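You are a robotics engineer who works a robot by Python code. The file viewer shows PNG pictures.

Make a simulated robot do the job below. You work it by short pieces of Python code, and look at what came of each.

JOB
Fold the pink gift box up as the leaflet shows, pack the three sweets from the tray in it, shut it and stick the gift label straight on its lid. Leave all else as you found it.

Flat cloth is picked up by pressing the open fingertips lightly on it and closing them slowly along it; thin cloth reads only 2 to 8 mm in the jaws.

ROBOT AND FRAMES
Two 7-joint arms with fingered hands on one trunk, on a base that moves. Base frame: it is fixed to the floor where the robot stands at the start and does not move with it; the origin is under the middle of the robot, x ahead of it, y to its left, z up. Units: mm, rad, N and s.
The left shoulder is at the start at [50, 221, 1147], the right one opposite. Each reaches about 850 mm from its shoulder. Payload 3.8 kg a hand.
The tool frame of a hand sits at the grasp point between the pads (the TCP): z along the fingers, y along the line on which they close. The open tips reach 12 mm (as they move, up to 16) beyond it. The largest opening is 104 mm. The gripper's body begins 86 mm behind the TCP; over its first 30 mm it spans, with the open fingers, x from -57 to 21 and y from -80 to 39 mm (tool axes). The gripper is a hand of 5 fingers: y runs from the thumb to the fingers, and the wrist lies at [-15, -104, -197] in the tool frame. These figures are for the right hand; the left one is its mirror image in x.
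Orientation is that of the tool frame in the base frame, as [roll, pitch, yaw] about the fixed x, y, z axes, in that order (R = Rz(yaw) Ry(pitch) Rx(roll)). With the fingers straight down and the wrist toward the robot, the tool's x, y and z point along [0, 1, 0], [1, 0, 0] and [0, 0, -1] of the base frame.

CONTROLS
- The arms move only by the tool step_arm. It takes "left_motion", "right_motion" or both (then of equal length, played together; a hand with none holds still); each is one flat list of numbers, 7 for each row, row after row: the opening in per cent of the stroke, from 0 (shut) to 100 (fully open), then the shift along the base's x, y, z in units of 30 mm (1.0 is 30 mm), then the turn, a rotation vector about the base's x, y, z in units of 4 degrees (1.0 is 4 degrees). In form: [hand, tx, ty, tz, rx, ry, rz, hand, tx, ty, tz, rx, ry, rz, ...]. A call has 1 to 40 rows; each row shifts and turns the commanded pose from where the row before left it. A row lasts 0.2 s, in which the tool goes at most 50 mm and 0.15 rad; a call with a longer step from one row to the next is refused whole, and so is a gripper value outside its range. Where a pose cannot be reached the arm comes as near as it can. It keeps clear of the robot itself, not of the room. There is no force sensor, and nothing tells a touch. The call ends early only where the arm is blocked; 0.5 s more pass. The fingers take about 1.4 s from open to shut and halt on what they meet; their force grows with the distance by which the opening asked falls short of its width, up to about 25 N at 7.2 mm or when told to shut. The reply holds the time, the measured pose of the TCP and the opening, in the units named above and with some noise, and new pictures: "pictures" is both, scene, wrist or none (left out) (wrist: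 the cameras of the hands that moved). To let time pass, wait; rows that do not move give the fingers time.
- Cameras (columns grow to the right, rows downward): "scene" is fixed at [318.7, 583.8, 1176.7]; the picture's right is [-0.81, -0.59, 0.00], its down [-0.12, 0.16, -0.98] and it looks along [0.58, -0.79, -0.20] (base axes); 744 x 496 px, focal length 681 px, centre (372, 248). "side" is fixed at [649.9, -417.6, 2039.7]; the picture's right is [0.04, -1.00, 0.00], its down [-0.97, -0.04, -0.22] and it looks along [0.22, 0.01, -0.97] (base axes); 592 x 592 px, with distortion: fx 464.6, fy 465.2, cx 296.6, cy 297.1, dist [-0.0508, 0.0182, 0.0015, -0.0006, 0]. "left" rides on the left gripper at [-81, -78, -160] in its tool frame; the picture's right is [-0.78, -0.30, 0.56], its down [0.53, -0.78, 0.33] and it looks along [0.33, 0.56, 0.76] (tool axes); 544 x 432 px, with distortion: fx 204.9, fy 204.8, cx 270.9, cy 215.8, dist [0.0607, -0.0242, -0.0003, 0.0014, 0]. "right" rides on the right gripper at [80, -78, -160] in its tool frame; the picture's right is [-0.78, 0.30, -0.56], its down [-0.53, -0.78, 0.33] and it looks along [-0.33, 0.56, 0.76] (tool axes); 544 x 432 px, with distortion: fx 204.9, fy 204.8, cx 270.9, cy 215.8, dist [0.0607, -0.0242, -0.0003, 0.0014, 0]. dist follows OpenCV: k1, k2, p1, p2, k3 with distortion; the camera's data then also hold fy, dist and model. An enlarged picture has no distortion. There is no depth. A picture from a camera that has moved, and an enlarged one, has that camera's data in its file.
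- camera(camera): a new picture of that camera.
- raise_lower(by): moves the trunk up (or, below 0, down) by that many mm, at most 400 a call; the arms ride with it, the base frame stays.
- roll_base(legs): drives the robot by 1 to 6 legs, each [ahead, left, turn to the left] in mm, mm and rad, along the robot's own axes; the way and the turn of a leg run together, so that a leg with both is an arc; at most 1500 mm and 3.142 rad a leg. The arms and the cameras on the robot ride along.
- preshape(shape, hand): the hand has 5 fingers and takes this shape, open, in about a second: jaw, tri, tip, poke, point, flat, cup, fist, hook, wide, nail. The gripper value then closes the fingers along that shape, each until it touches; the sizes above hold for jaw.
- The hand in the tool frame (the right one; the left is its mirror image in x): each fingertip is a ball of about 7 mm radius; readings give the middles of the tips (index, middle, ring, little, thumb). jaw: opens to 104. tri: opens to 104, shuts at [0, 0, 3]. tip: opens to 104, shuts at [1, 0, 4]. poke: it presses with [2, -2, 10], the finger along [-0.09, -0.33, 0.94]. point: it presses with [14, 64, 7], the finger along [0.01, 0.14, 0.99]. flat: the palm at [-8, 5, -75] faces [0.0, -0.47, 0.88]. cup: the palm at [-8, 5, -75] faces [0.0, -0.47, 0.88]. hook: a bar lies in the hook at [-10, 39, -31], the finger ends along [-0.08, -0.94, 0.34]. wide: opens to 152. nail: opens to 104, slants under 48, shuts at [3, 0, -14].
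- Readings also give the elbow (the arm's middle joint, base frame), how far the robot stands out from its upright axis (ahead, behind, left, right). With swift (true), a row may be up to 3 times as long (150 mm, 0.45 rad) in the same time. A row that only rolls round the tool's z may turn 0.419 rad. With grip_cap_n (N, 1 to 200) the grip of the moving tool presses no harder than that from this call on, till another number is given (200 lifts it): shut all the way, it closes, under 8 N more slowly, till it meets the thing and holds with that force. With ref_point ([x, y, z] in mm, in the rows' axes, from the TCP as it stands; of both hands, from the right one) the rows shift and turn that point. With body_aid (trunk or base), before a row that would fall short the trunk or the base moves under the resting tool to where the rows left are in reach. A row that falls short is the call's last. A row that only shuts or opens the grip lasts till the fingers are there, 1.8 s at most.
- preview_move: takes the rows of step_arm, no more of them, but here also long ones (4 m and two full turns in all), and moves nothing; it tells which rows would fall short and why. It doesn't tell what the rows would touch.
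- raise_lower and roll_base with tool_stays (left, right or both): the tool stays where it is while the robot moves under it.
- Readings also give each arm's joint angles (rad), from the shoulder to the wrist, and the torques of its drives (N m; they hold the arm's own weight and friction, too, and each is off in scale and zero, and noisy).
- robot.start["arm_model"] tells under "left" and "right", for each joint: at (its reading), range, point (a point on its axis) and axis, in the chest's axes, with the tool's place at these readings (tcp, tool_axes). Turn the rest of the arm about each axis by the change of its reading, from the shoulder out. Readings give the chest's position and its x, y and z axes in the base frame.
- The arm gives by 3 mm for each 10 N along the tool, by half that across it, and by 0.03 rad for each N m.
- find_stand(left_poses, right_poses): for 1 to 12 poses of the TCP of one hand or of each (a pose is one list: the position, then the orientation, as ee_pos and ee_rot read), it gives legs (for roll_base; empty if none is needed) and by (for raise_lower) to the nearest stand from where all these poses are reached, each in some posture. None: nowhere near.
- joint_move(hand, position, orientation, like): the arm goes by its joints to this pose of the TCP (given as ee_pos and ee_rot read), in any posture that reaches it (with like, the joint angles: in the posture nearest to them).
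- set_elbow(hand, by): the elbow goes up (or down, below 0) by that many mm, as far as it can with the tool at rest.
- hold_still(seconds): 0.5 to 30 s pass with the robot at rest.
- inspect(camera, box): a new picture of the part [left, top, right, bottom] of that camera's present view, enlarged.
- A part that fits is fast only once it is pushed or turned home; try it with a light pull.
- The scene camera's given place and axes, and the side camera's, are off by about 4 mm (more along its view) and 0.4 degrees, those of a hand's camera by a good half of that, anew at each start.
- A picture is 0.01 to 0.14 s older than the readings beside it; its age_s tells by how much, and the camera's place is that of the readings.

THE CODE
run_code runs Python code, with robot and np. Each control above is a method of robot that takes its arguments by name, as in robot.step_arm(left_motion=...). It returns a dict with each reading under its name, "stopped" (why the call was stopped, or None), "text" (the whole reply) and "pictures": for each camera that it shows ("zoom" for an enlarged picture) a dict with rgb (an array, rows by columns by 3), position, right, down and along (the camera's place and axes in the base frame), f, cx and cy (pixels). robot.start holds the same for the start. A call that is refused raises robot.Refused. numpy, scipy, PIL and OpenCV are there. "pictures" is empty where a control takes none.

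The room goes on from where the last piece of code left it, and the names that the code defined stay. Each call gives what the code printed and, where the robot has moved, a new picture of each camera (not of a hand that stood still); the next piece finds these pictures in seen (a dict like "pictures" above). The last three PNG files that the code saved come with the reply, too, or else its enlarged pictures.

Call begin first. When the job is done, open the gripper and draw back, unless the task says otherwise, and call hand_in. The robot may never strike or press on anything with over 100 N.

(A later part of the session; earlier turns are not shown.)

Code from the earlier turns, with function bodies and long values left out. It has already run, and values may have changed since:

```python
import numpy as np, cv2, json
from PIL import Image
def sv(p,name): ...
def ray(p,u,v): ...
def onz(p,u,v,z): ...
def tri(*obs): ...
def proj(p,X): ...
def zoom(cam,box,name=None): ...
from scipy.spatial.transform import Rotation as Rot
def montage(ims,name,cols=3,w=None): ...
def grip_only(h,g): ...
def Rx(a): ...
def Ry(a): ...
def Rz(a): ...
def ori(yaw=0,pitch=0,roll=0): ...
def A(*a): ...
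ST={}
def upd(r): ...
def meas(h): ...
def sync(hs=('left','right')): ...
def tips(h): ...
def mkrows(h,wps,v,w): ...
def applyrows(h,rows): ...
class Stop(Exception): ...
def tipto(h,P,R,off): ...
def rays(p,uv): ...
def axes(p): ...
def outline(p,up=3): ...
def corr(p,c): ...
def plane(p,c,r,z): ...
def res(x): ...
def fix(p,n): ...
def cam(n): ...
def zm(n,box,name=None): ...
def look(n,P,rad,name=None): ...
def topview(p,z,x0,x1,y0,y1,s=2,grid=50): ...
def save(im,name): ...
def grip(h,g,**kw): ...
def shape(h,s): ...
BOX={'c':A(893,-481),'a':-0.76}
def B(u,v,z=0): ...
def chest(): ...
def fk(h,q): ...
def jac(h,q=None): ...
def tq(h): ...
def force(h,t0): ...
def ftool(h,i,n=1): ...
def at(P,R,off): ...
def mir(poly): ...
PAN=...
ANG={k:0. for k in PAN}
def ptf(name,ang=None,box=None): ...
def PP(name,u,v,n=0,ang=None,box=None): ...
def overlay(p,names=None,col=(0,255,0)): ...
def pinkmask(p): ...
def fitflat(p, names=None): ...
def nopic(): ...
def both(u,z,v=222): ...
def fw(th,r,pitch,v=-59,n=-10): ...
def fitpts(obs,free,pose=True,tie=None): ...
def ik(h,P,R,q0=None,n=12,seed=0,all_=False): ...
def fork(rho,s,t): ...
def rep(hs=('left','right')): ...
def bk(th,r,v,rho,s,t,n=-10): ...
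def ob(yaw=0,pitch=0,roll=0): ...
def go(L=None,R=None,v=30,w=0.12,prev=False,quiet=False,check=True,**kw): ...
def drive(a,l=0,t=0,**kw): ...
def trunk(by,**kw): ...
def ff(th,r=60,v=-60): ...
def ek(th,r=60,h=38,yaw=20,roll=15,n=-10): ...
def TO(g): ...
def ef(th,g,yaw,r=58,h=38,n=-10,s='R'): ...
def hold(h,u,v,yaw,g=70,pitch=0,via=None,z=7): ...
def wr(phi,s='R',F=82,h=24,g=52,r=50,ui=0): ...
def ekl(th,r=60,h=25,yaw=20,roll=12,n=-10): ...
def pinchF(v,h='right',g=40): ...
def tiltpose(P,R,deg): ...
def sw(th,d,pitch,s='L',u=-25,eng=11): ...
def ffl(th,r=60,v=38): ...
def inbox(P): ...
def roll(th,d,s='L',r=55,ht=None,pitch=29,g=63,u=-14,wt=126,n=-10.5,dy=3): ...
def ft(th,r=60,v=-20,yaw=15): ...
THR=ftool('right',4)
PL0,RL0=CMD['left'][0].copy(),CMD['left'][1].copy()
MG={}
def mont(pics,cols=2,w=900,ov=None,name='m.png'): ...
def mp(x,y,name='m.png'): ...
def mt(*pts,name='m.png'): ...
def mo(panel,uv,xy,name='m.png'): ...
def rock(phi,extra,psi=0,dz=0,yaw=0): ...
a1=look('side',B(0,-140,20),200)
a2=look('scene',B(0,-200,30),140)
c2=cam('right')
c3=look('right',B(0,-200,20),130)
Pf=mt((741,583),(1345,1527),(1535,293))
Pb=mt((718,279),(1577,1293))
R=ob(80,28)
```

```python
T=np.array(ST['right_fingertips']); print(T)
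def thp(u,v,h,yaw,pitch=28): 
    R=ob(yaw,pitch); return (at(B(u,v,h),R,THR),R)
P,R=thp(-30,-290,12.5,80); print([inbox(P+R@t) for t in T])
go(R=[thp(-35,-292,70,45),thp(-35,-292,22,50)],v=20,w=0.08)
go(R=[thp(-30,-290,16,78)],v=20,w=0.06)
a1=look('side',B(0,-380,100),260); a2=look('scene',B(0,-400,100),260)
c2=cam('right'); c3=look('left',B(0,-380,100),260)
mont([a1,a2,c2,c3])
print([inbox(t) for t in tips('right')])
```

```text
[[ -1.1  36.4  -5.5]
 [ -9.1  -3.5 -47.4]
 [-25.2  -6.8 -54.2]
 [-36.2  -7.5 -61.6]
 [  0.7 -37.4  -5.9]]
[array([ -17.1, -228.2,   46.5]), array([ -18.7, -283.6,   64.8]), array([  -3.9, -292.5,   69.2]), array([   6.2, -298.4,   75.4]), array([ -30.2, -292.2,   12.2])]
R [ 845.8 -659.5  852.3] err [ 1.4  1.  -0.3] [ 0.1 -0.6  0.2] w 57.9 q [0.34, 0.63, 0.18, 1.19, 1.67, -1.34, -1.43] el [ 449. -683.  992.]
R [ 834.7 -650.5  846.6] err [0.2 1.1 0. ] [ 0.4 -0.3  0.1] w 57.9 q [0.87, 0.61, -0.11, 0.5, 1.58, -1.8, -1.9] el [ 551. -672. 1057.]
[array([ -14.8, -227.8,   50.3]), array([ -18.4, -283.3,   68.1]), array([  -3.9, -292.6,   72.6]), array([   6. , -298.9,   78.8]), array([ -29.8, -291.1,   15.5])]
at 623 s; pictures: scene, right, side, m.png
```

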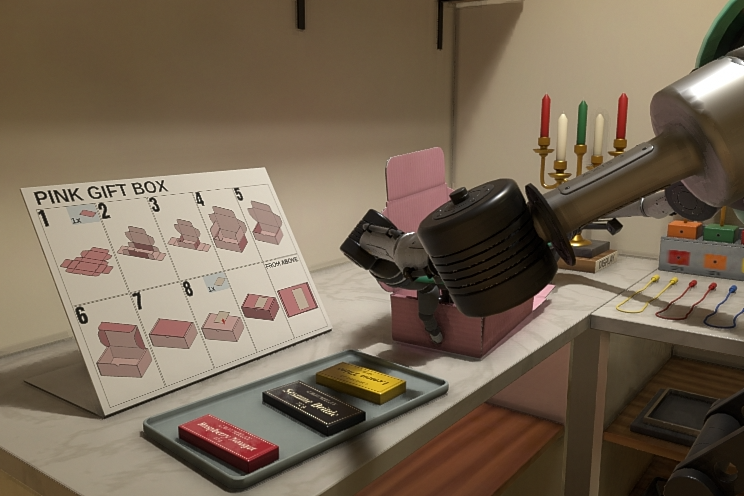

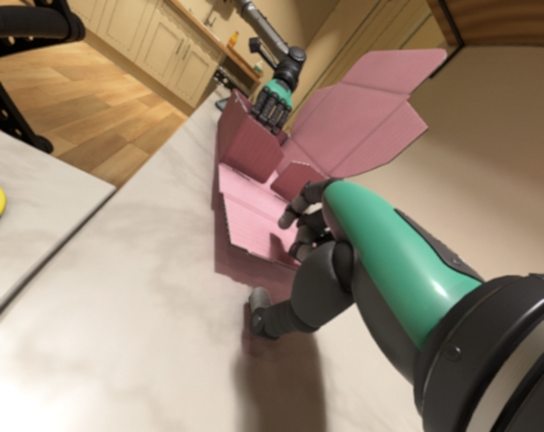

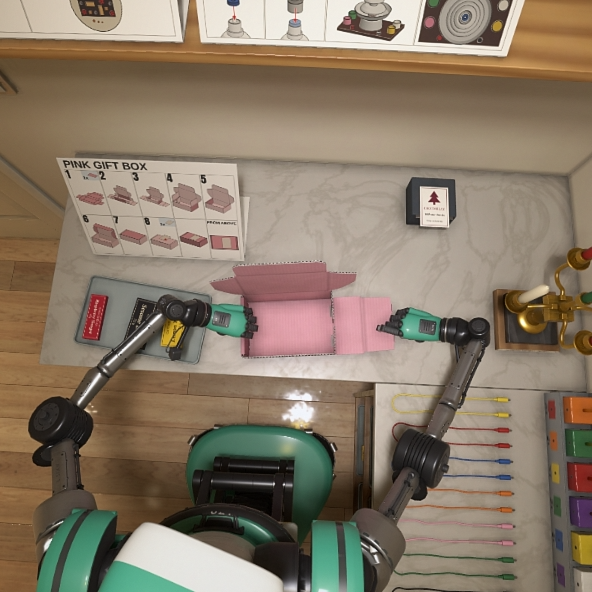

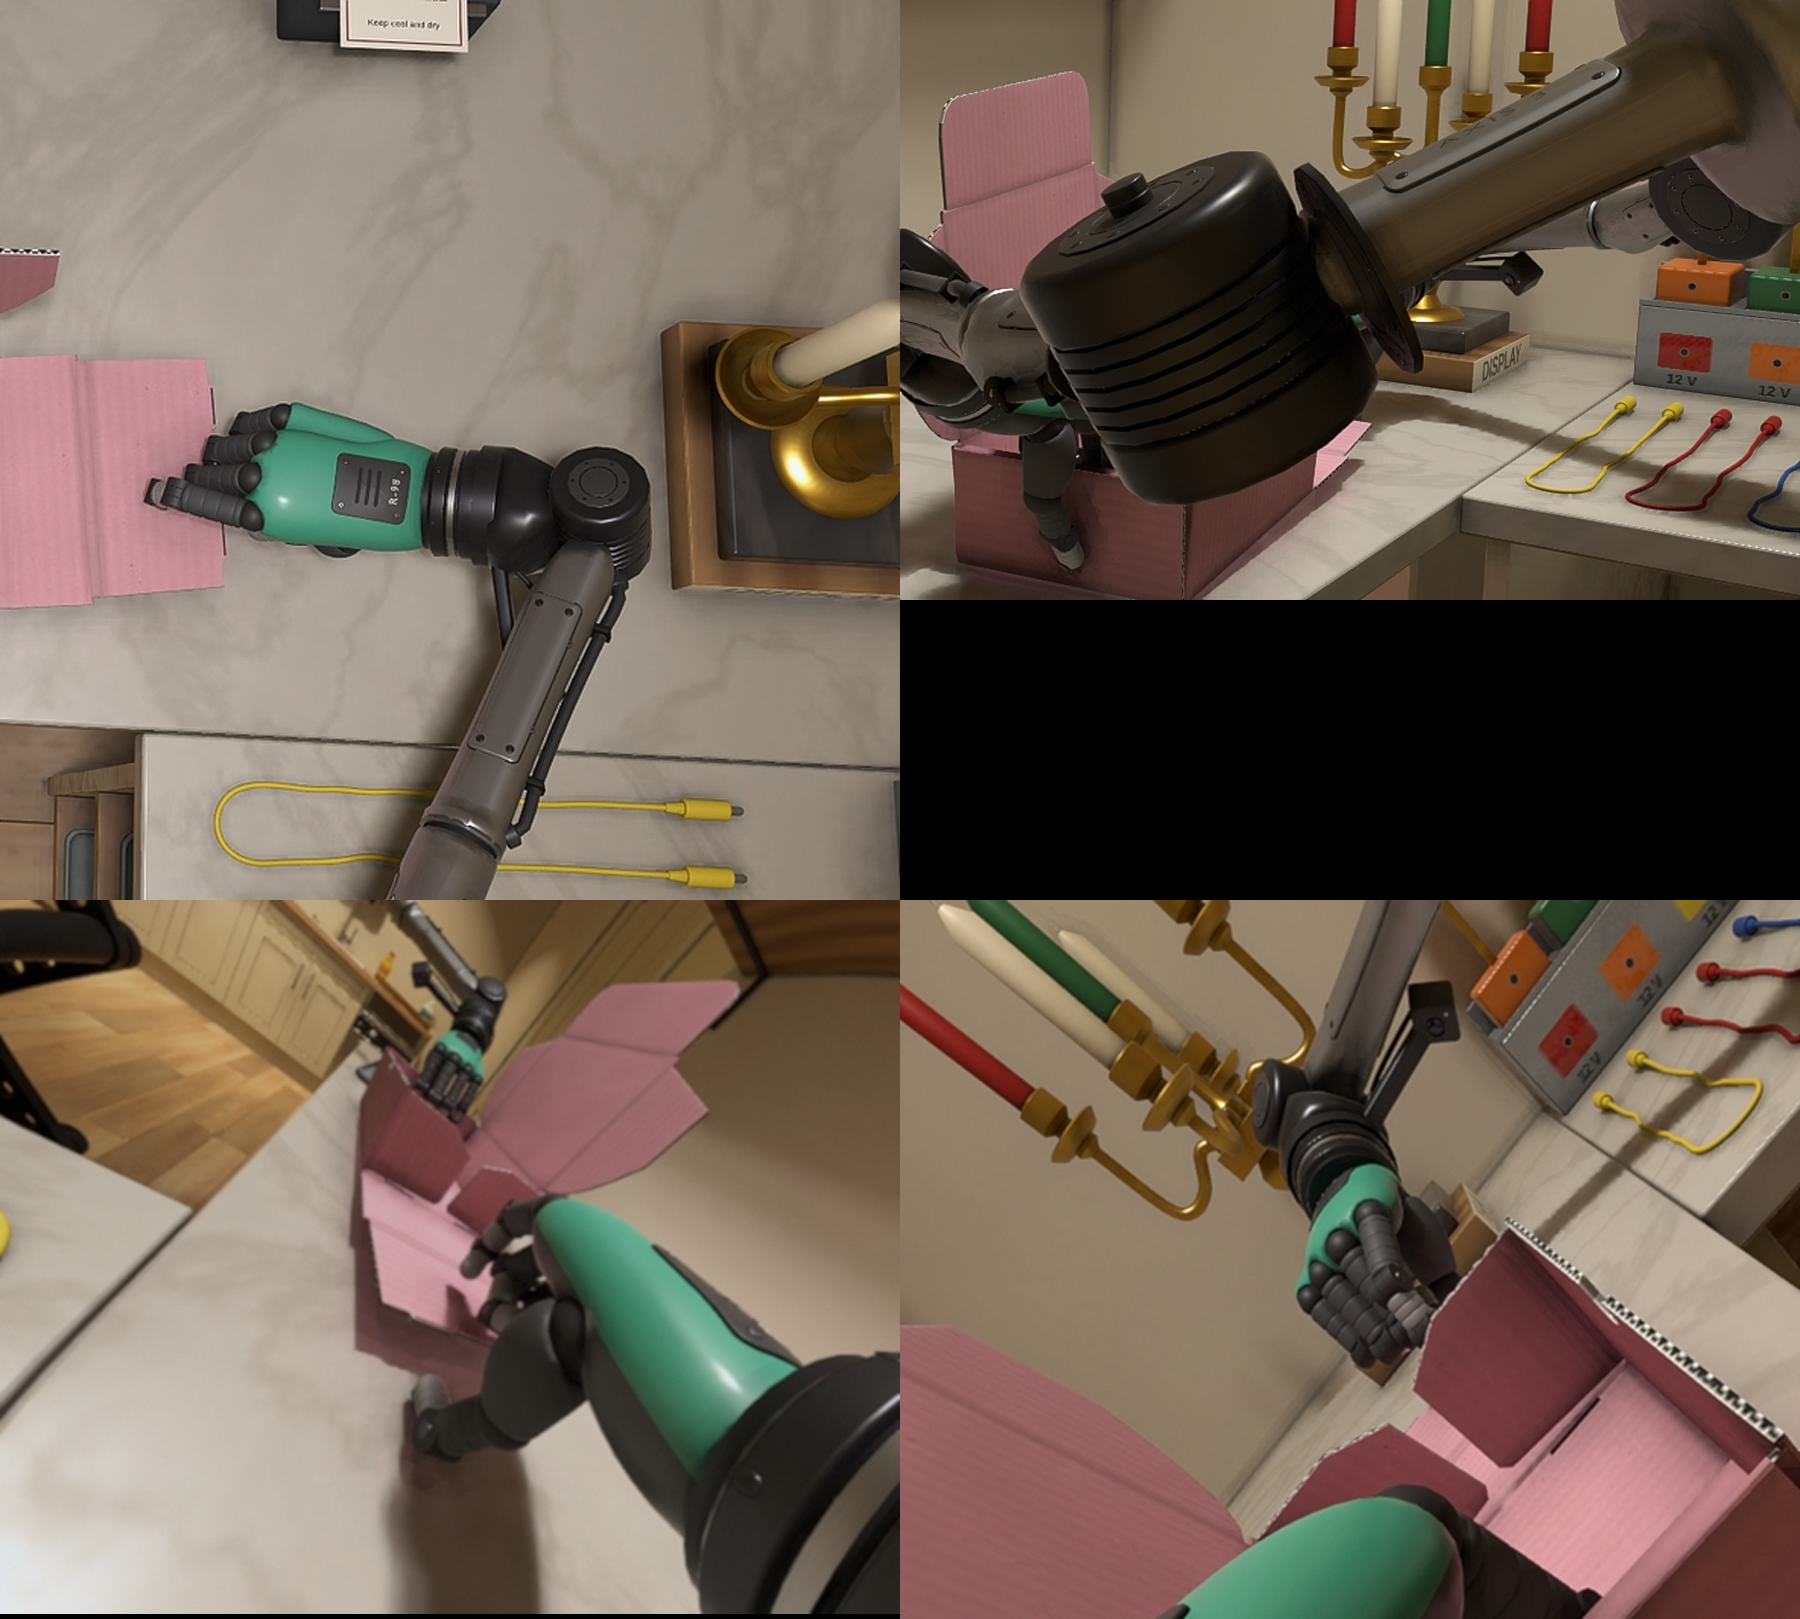

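```python
go(R=[thp(-28,-282,13,80),thp(-27,-254,13,82)],v=8,w=0.05)
go(L=[rock(3,6,1,0,-2),rock(0,0,0,0,0),1],v=5,w=0.04)
a1=look('side',B(0,-60,20),300); a2=look('scene',B(0,-100,40),240)
c2=cam('right'); c3=look('right',B(0,-200,20),130)
mont([a1,a2,c2,c3],ov=['base','F','K'])
```

```text
R [ 834.1 -614.1  844.1] err [1.2 1.  0.5] [ 0.1 -0.1  0.1] w 57.9 q [0.8, 0.57, -0.11, 0.65, 1.59, -1.79, -1.84] el [ 544. -663. 1041.]
L [ 824.7 -281.4  849.8] err [ 2.5 -2.9  1.1] [ 0.  -0.1 -0.1] w 2.7 q [1.22, 0.47, -1.39, 1.32, 1.72, -1.07, -1.01] el [ 612.   41. 1101.]
at 627 s; pictures: scene, right, left, side, m.png
```

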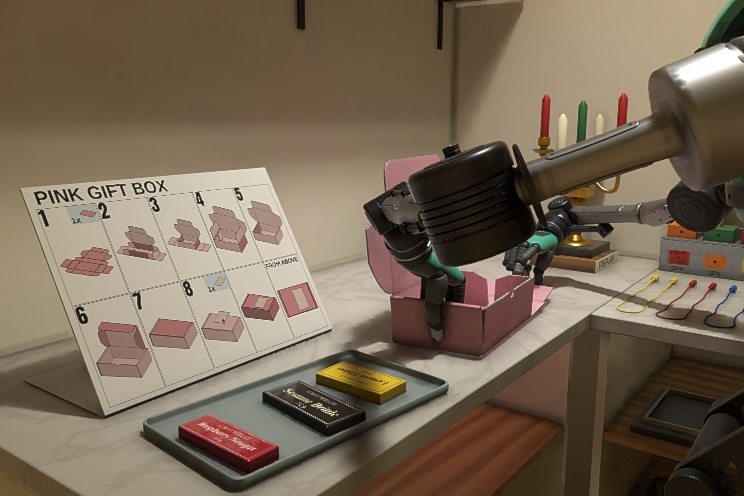

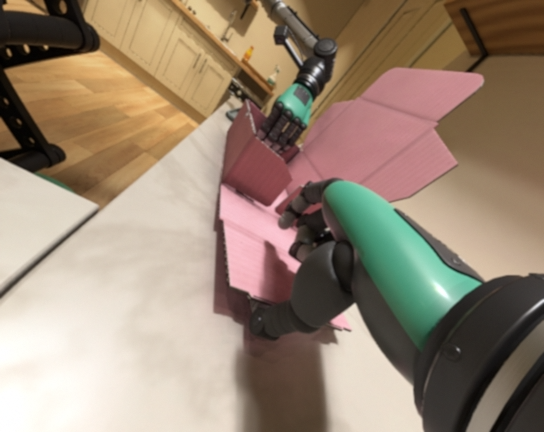

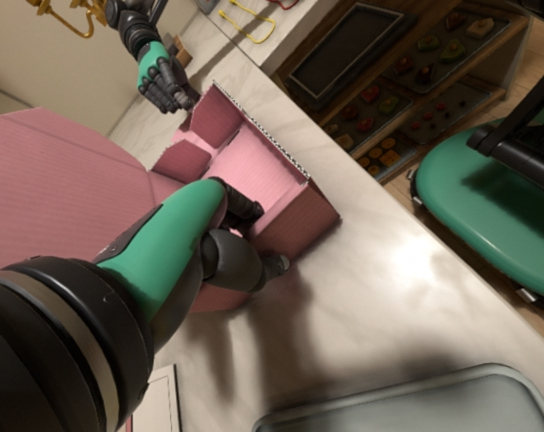

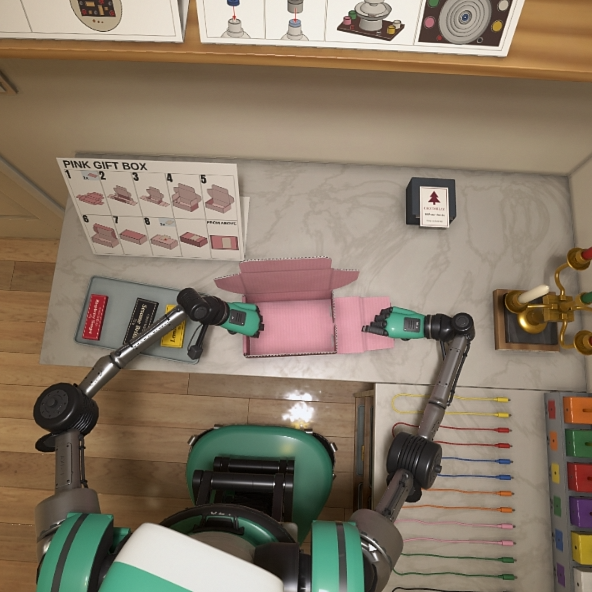

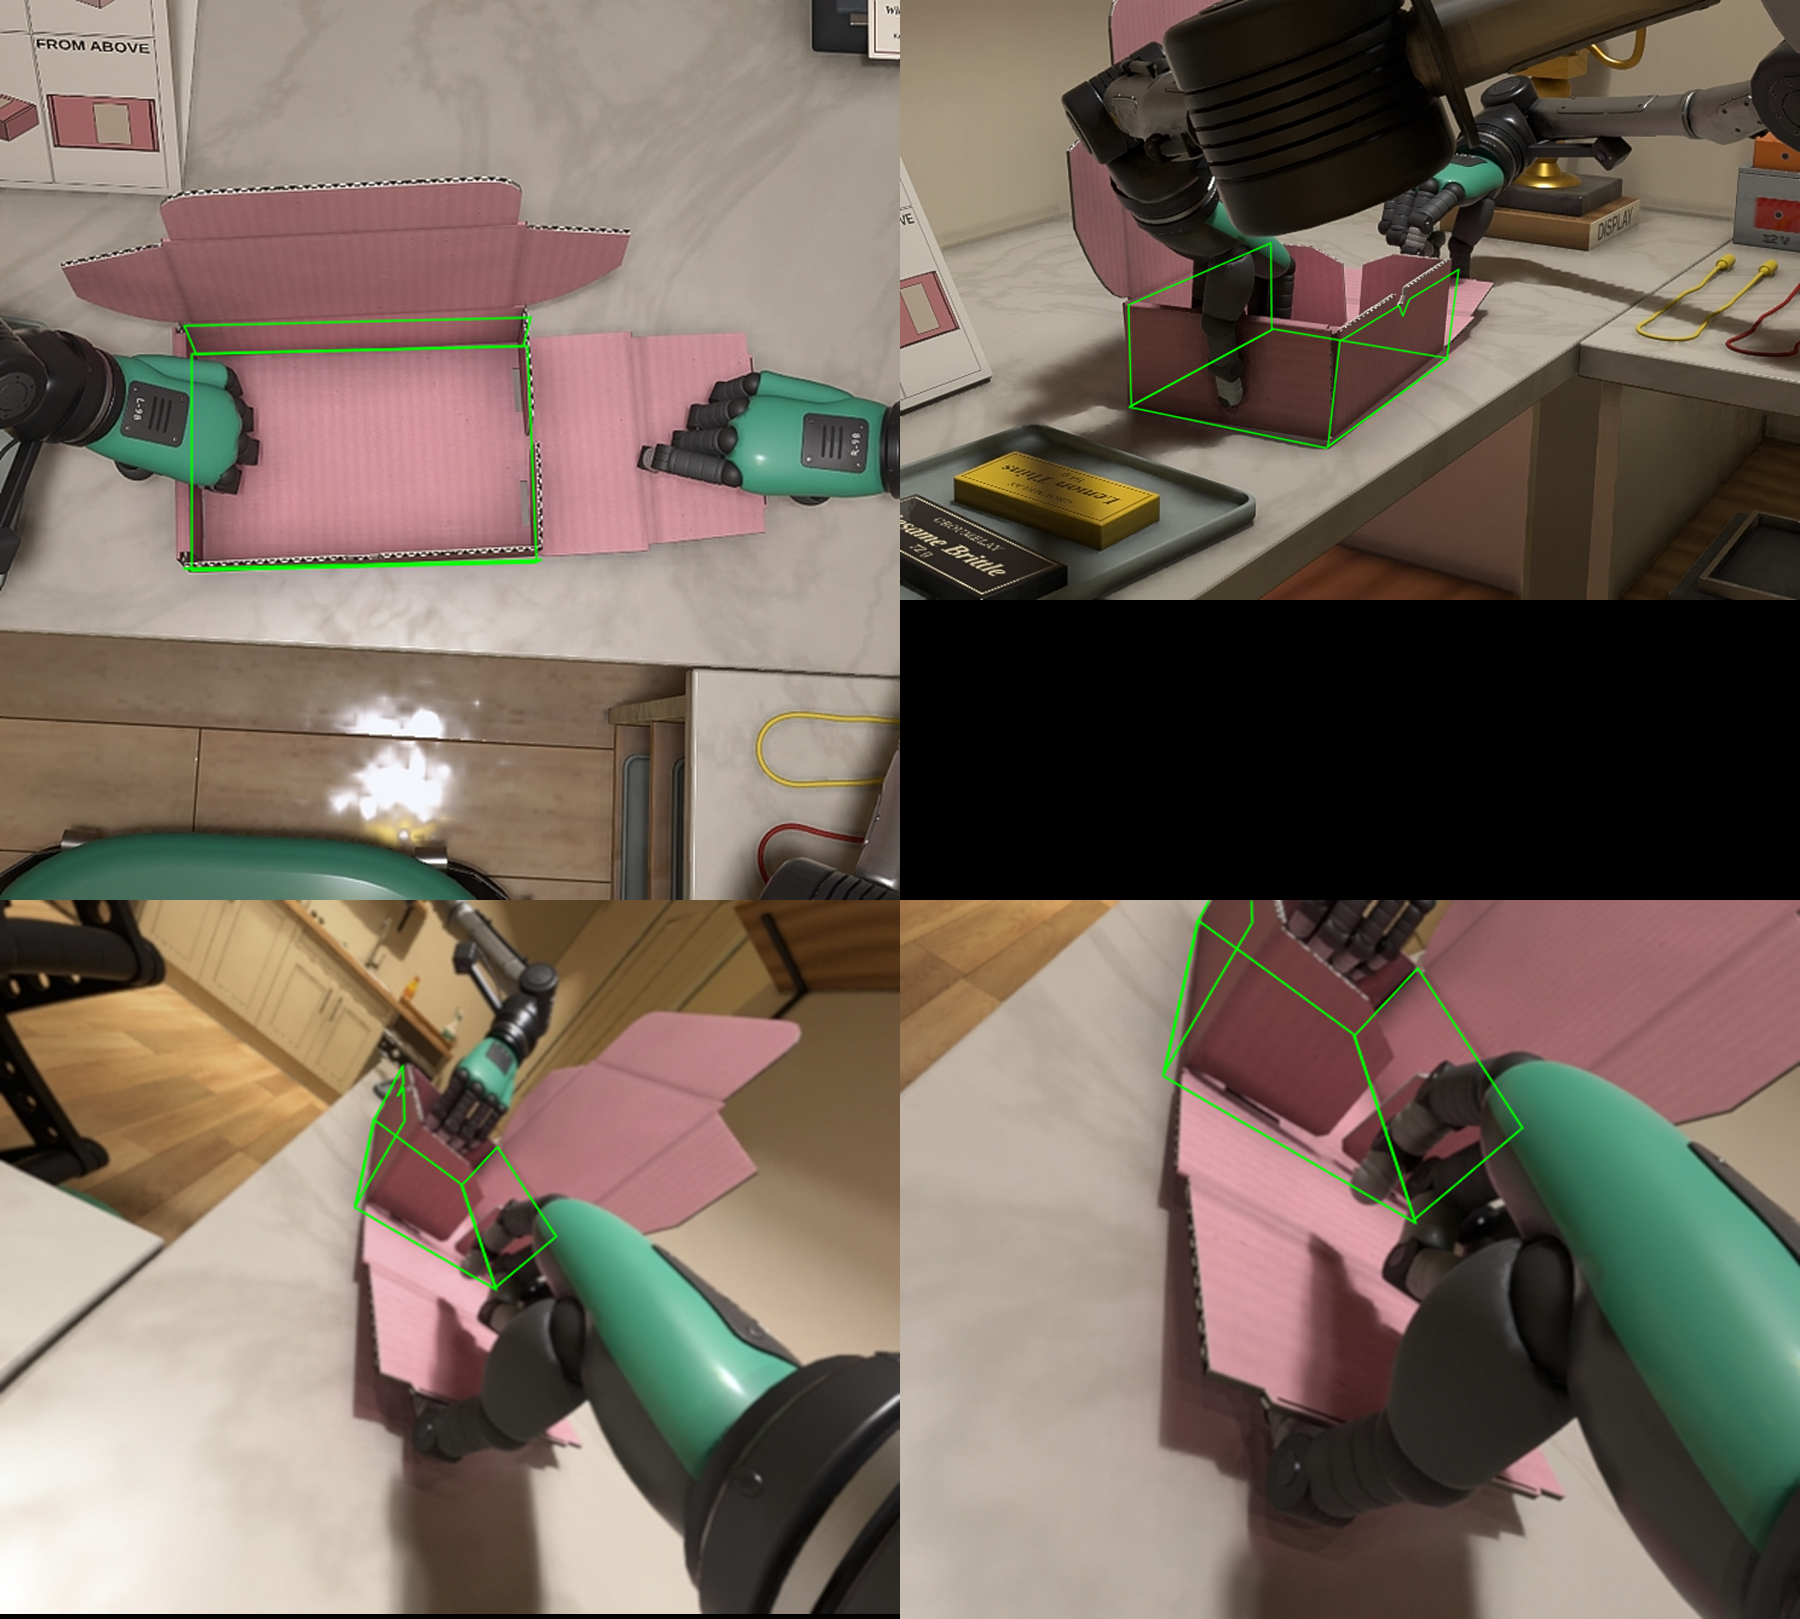

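```python
grip('left',40,grip_cap_n=25)
go(L=[(PL0+A(0,0,95),RL0,50)],v=18)
a1=look('side',B(0,-60,20),300); a2=look('scene',B(0,-100,40),240)
c2=cam('left'); c3=look('right',B(0,-200,20),130)
mont([a1,a2,c2,c3],ov=['base','F','K','lid'])
```

```text
L [ 822.1 -281.6  945.4] err [-0.1 -3.1  1.7] [-0.  -0.2 -0.1] w 51.2 q [1.35, 0.52, -1.33, 1.44, 1.77, -1.19, -0.87] el [ 614.   54. 1134.]
at 630 s; pictures: scene, left, side, m.png
```

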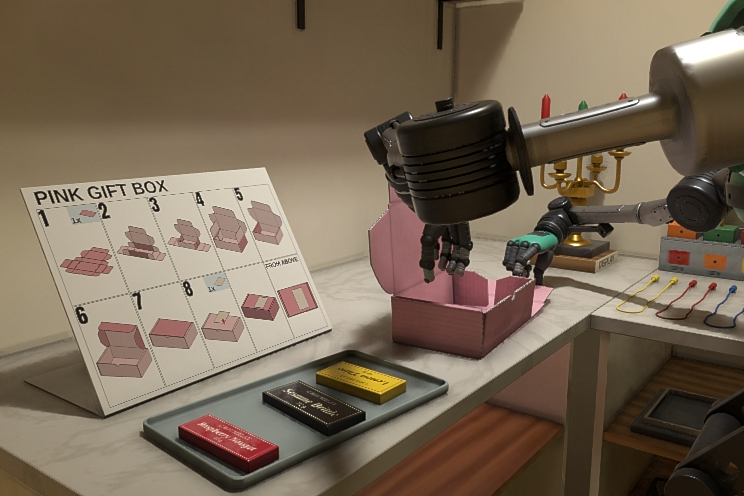

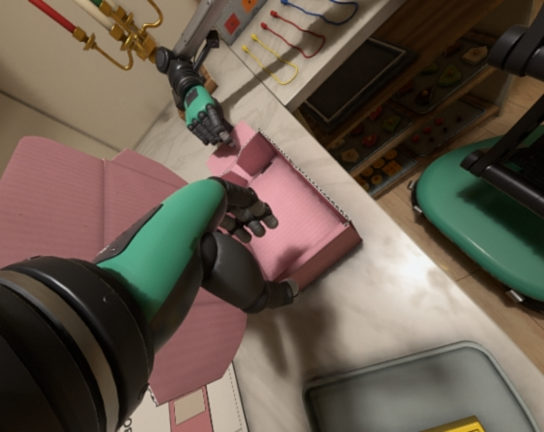

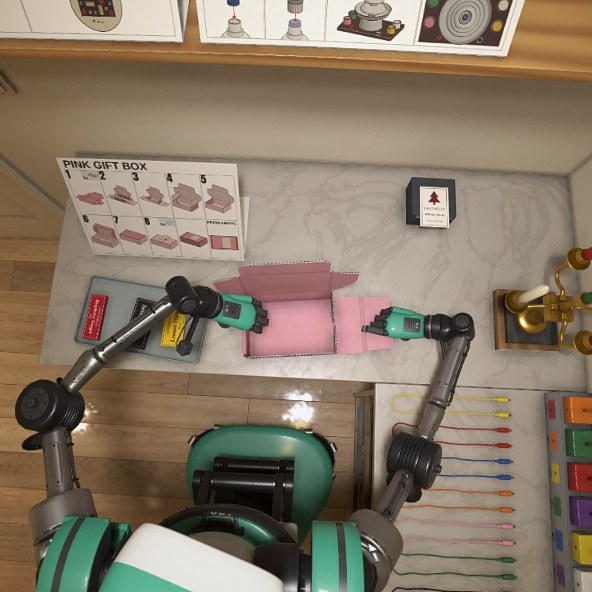

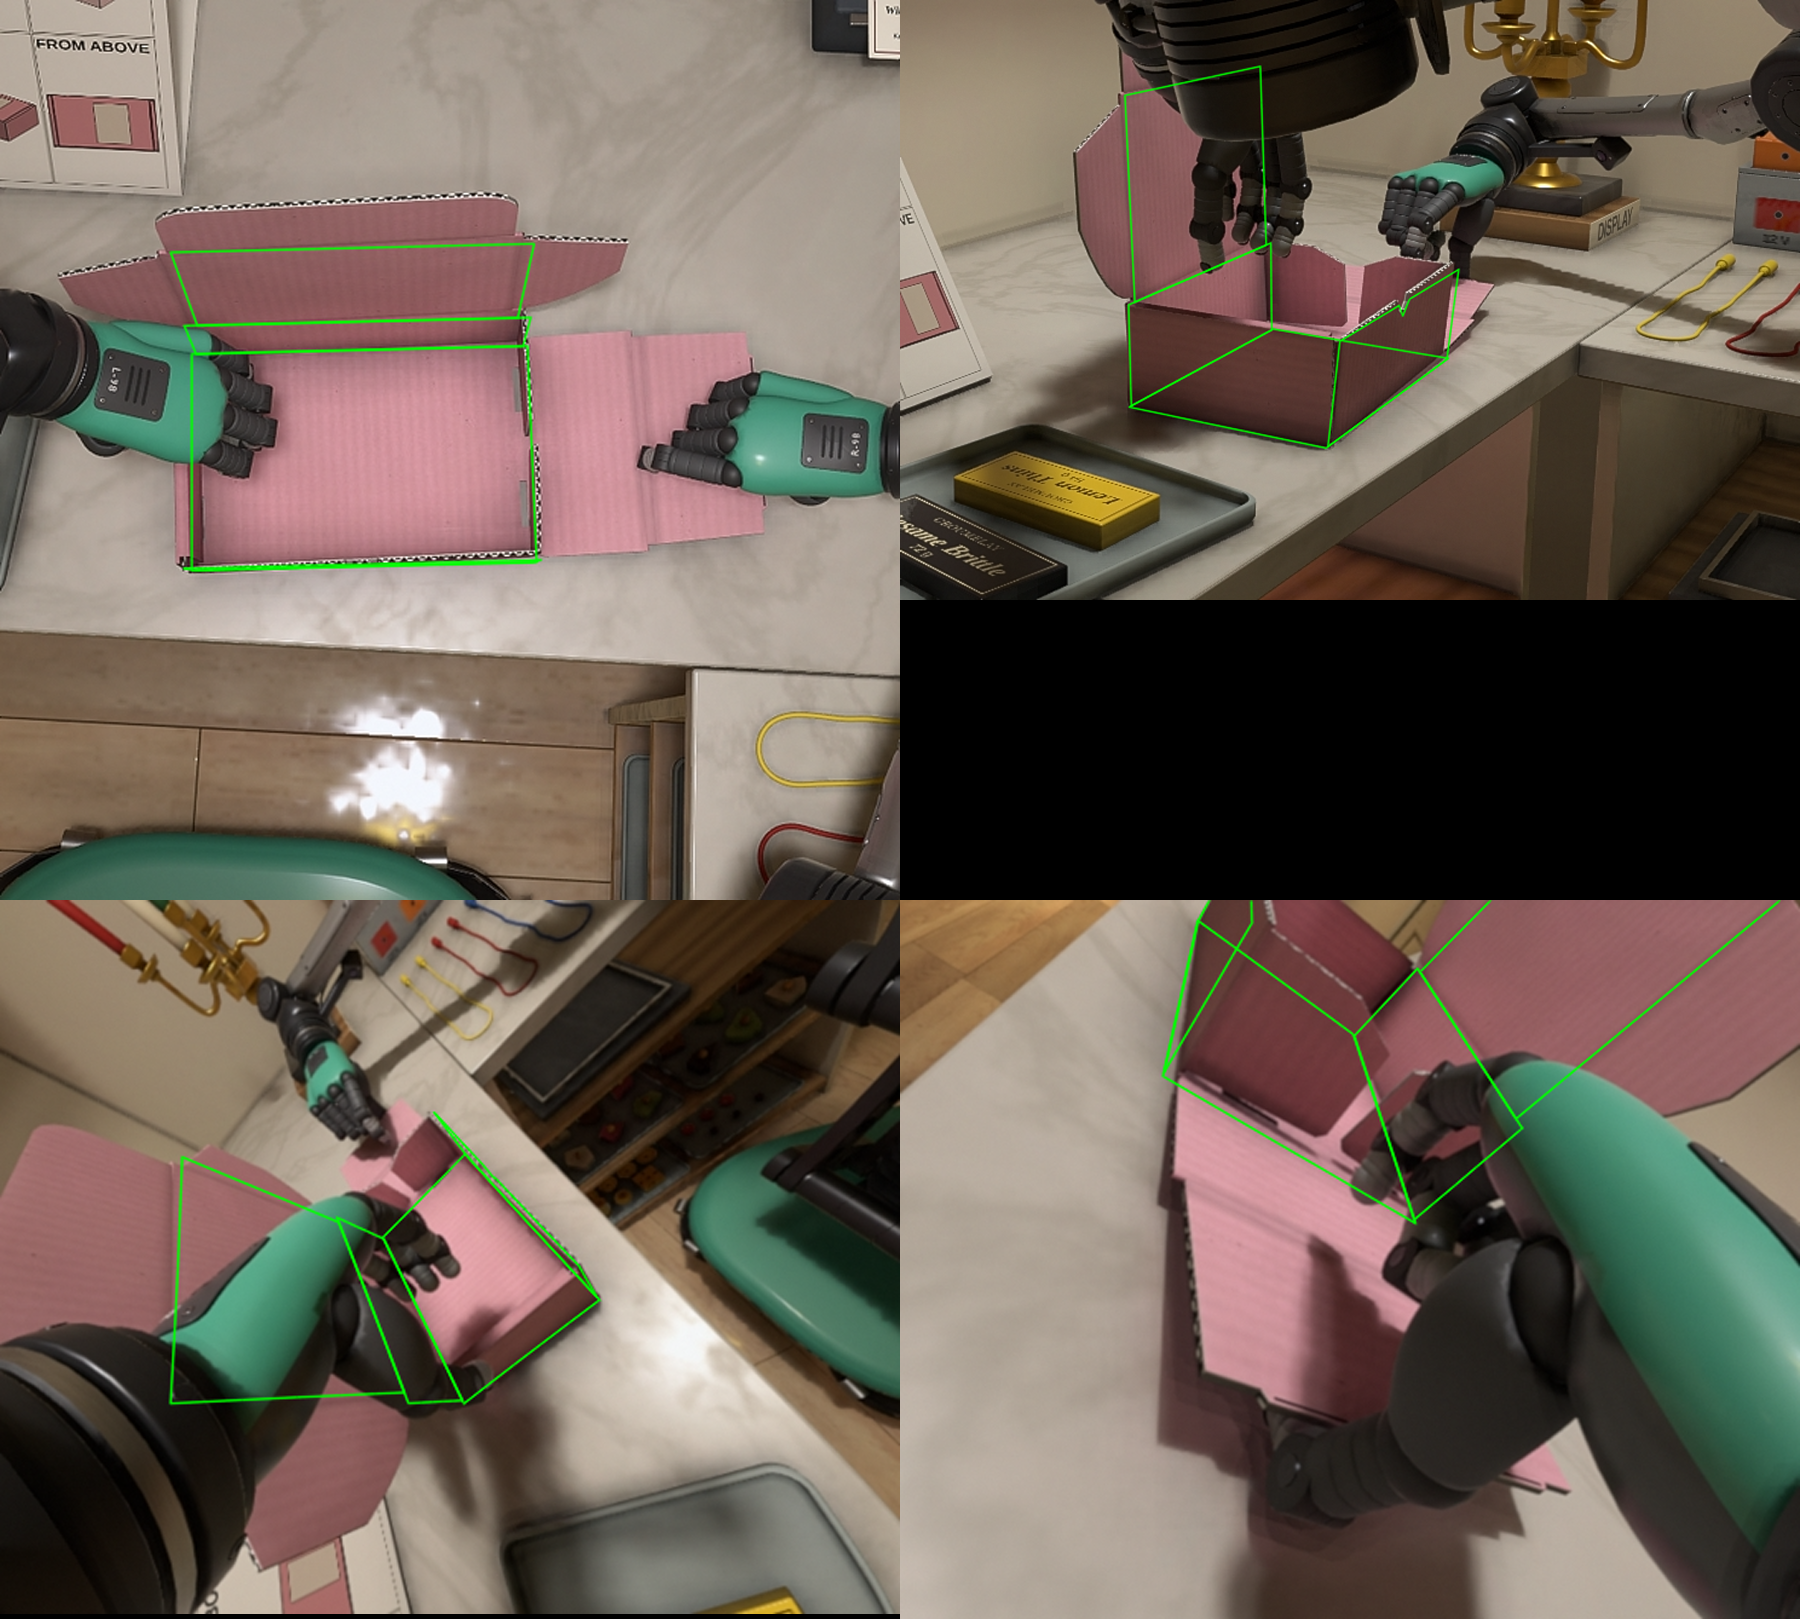

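```python
hold('left',-8,35,-80,50)
a1=look('side',B(0,-110,20),200); a2=look('scene',B(0,-100,40),200)
c2=look('left',B(0,-110,30),150); c3=cam('right')
mont([a1,a2,c2,c3],ov=['base','F','K','eFR','eKR'])
```

```text
hold left [-2.3  3.8 17. ] [ 3.1 -3.4 10.1]
at 634 s; pictures: scene, left, side, m.png
```

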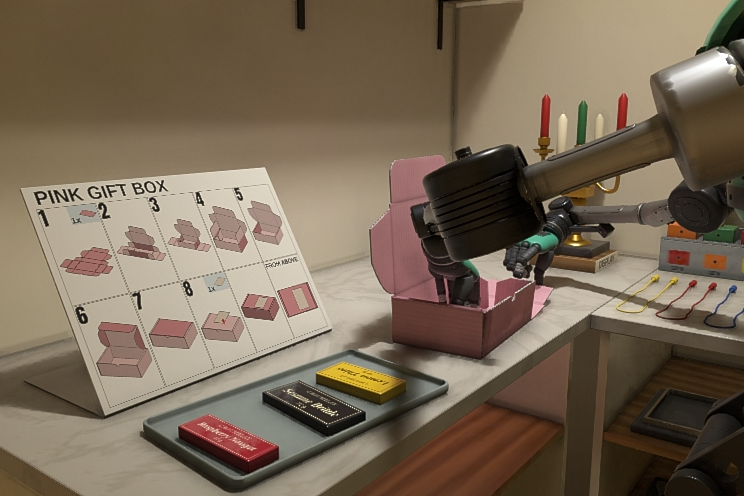

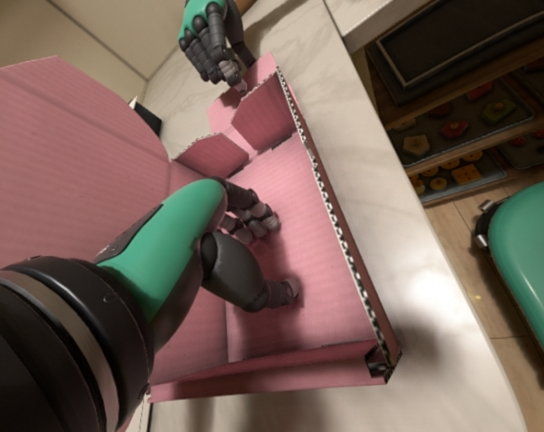

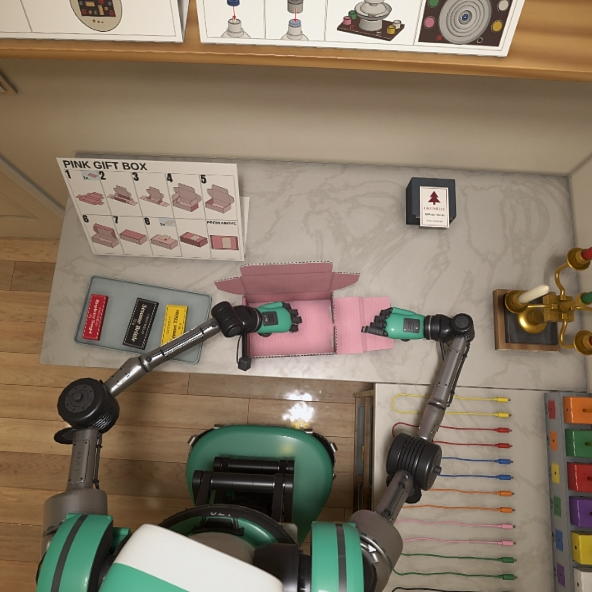

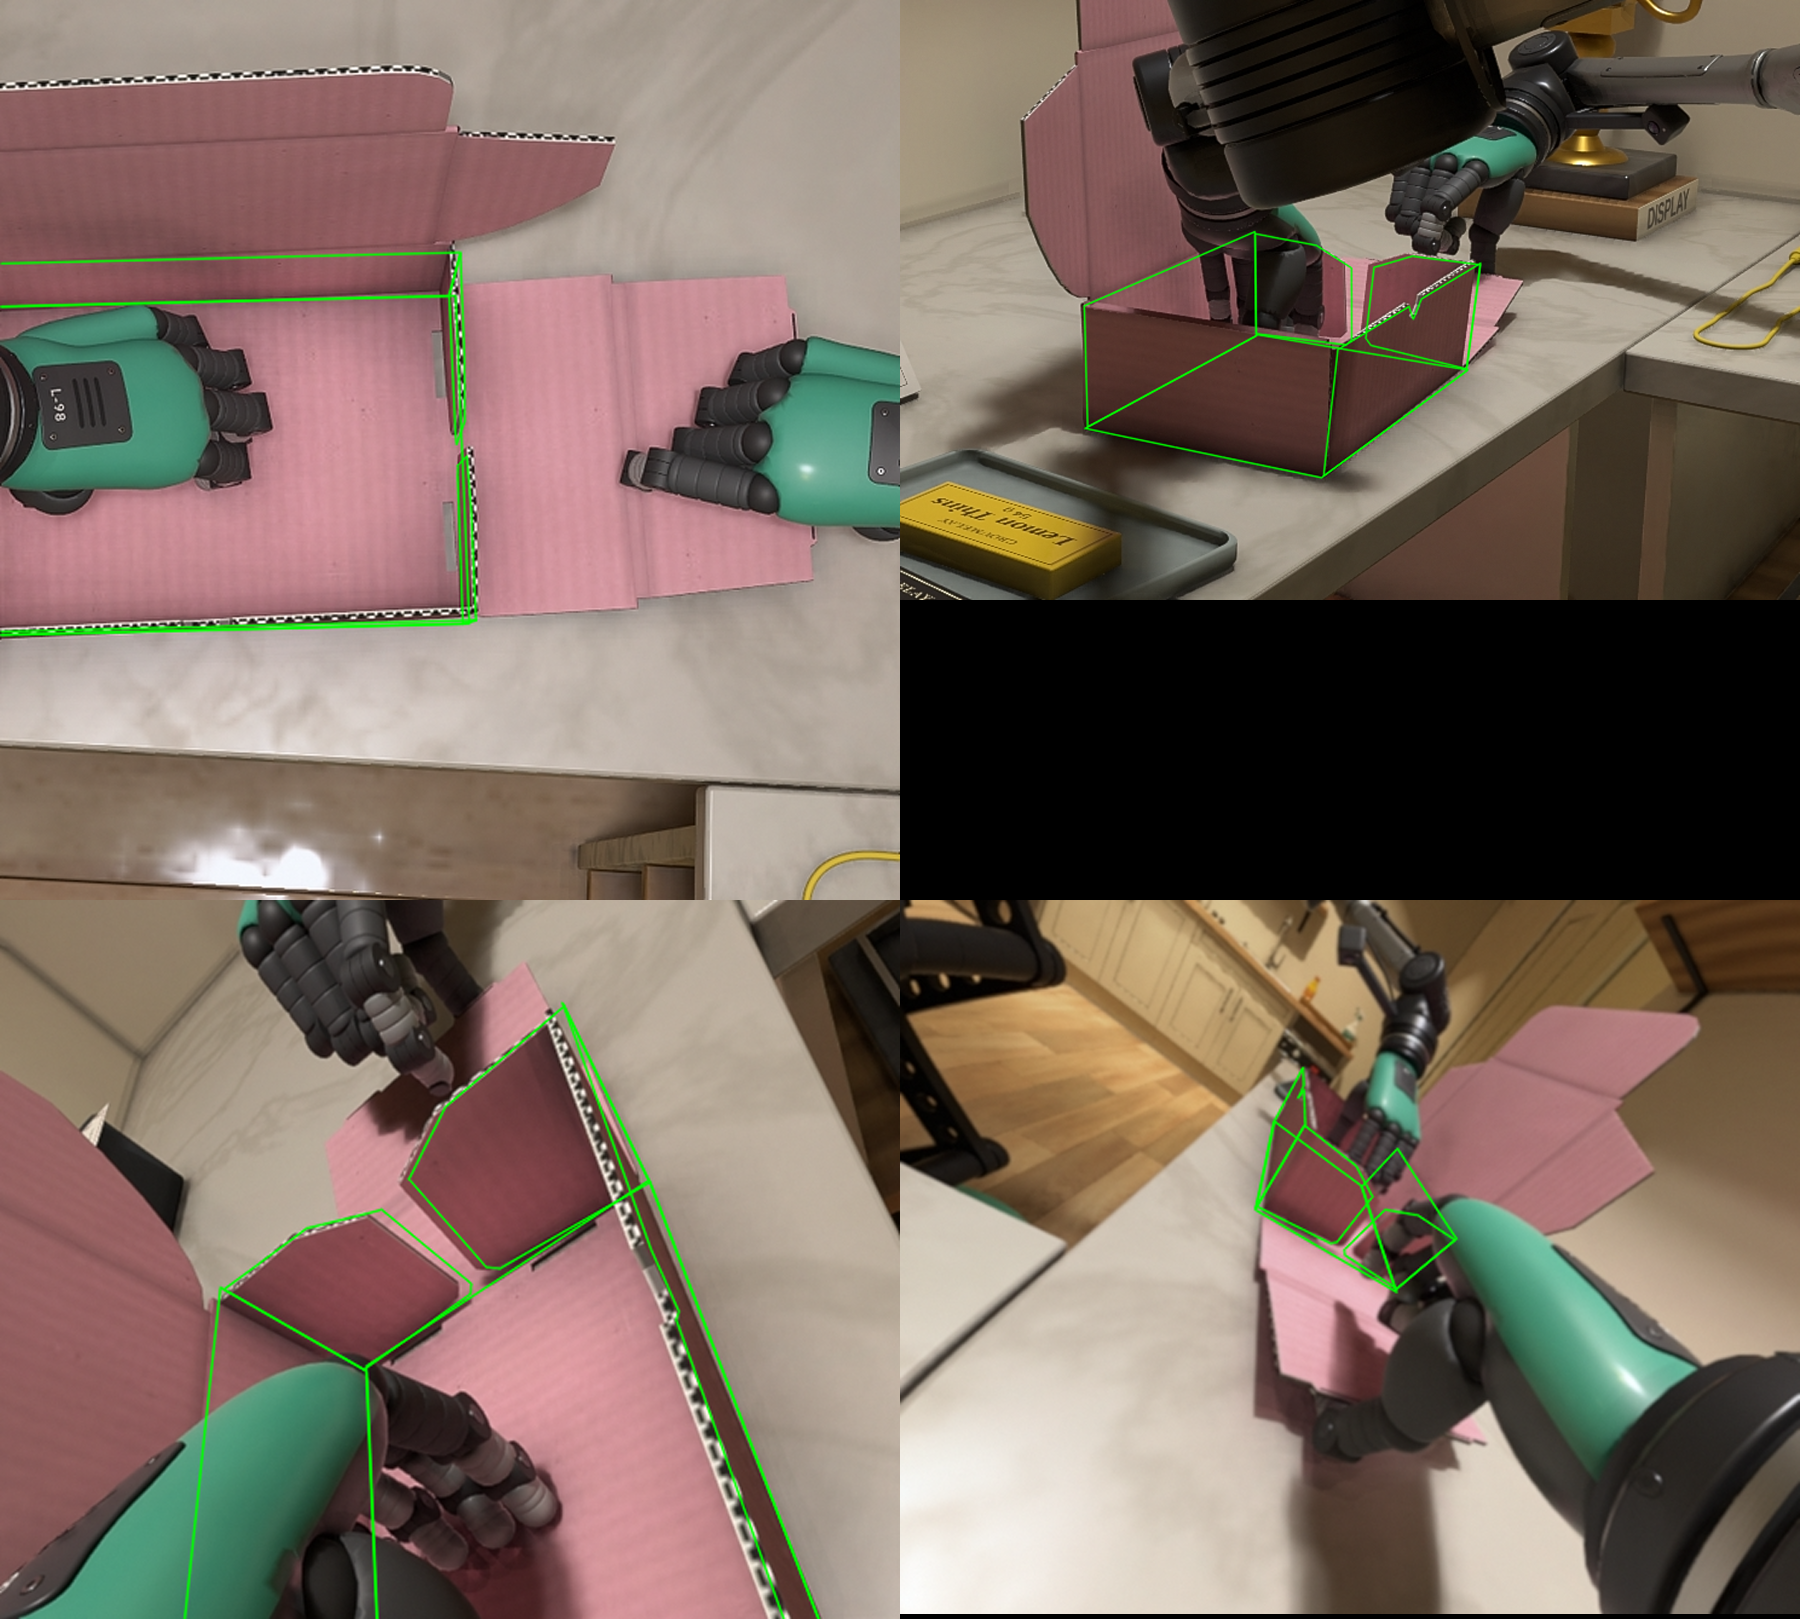

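```python
print(PAN['eKR'][3],PAN['eFR'][3]); print(PAN['K'][3], PAN['F'][3])
ANG.update(oR=5,rR=3,iR=3)
obs=[mo('oR',(75.5,-188),(611,275)),mo('oR',(-75.5,-188),(638,607)),mo('K',(147.5,-113),(453,243)),mo('F',(-147,-113),(475,610)),mo('base',(39.5,-109.5),(439,364)),mo('base',(-39.5,-109.5),(450,536)),mo('lid',(292.5,-104.5),(457,131)),
 mo('F',(-147,-113),(551,1012)),mo('K',(147.5,-113),(215,1298)),mo('F',(-147,-113),(1476,261)),mo('F',(-147,113),(1334,345)),mo('K',(147.5,113),(1089,302))]
fitpts(obs,['F','K','lid','oR'])
mont([a1,a2,c2,c3],ov=['base','F','K','eFR','eKR','oR','iR'])
```

```text
[(76, -113), (76, -179), (80, -183), (129, -183), (142, -158), (146, -113)] [(-76, -113), (-76, -179), (-80, -183), (-129, -183), (-142, -158), (-146, -113)]
[(74.5, -113), (147.5, -113), (147.5, 113), (74.5, 113)] [(-74.5, -113), (-147, -113), (-147, -10), (-137, 0), (-147, 10), (-147, 113), (-74.5, 113)]
box [ 842.4 -392.4] 4.6 {'F': 86.0, 'K': 88.5, 'lid': -2.7, 'oR': 7.1} res [0.8 1.8 1.7 1.1 0.9 0.6 0.8 0.8 0.9 1.6 3.  3.9]
at 634 s; pictures: m.png
```

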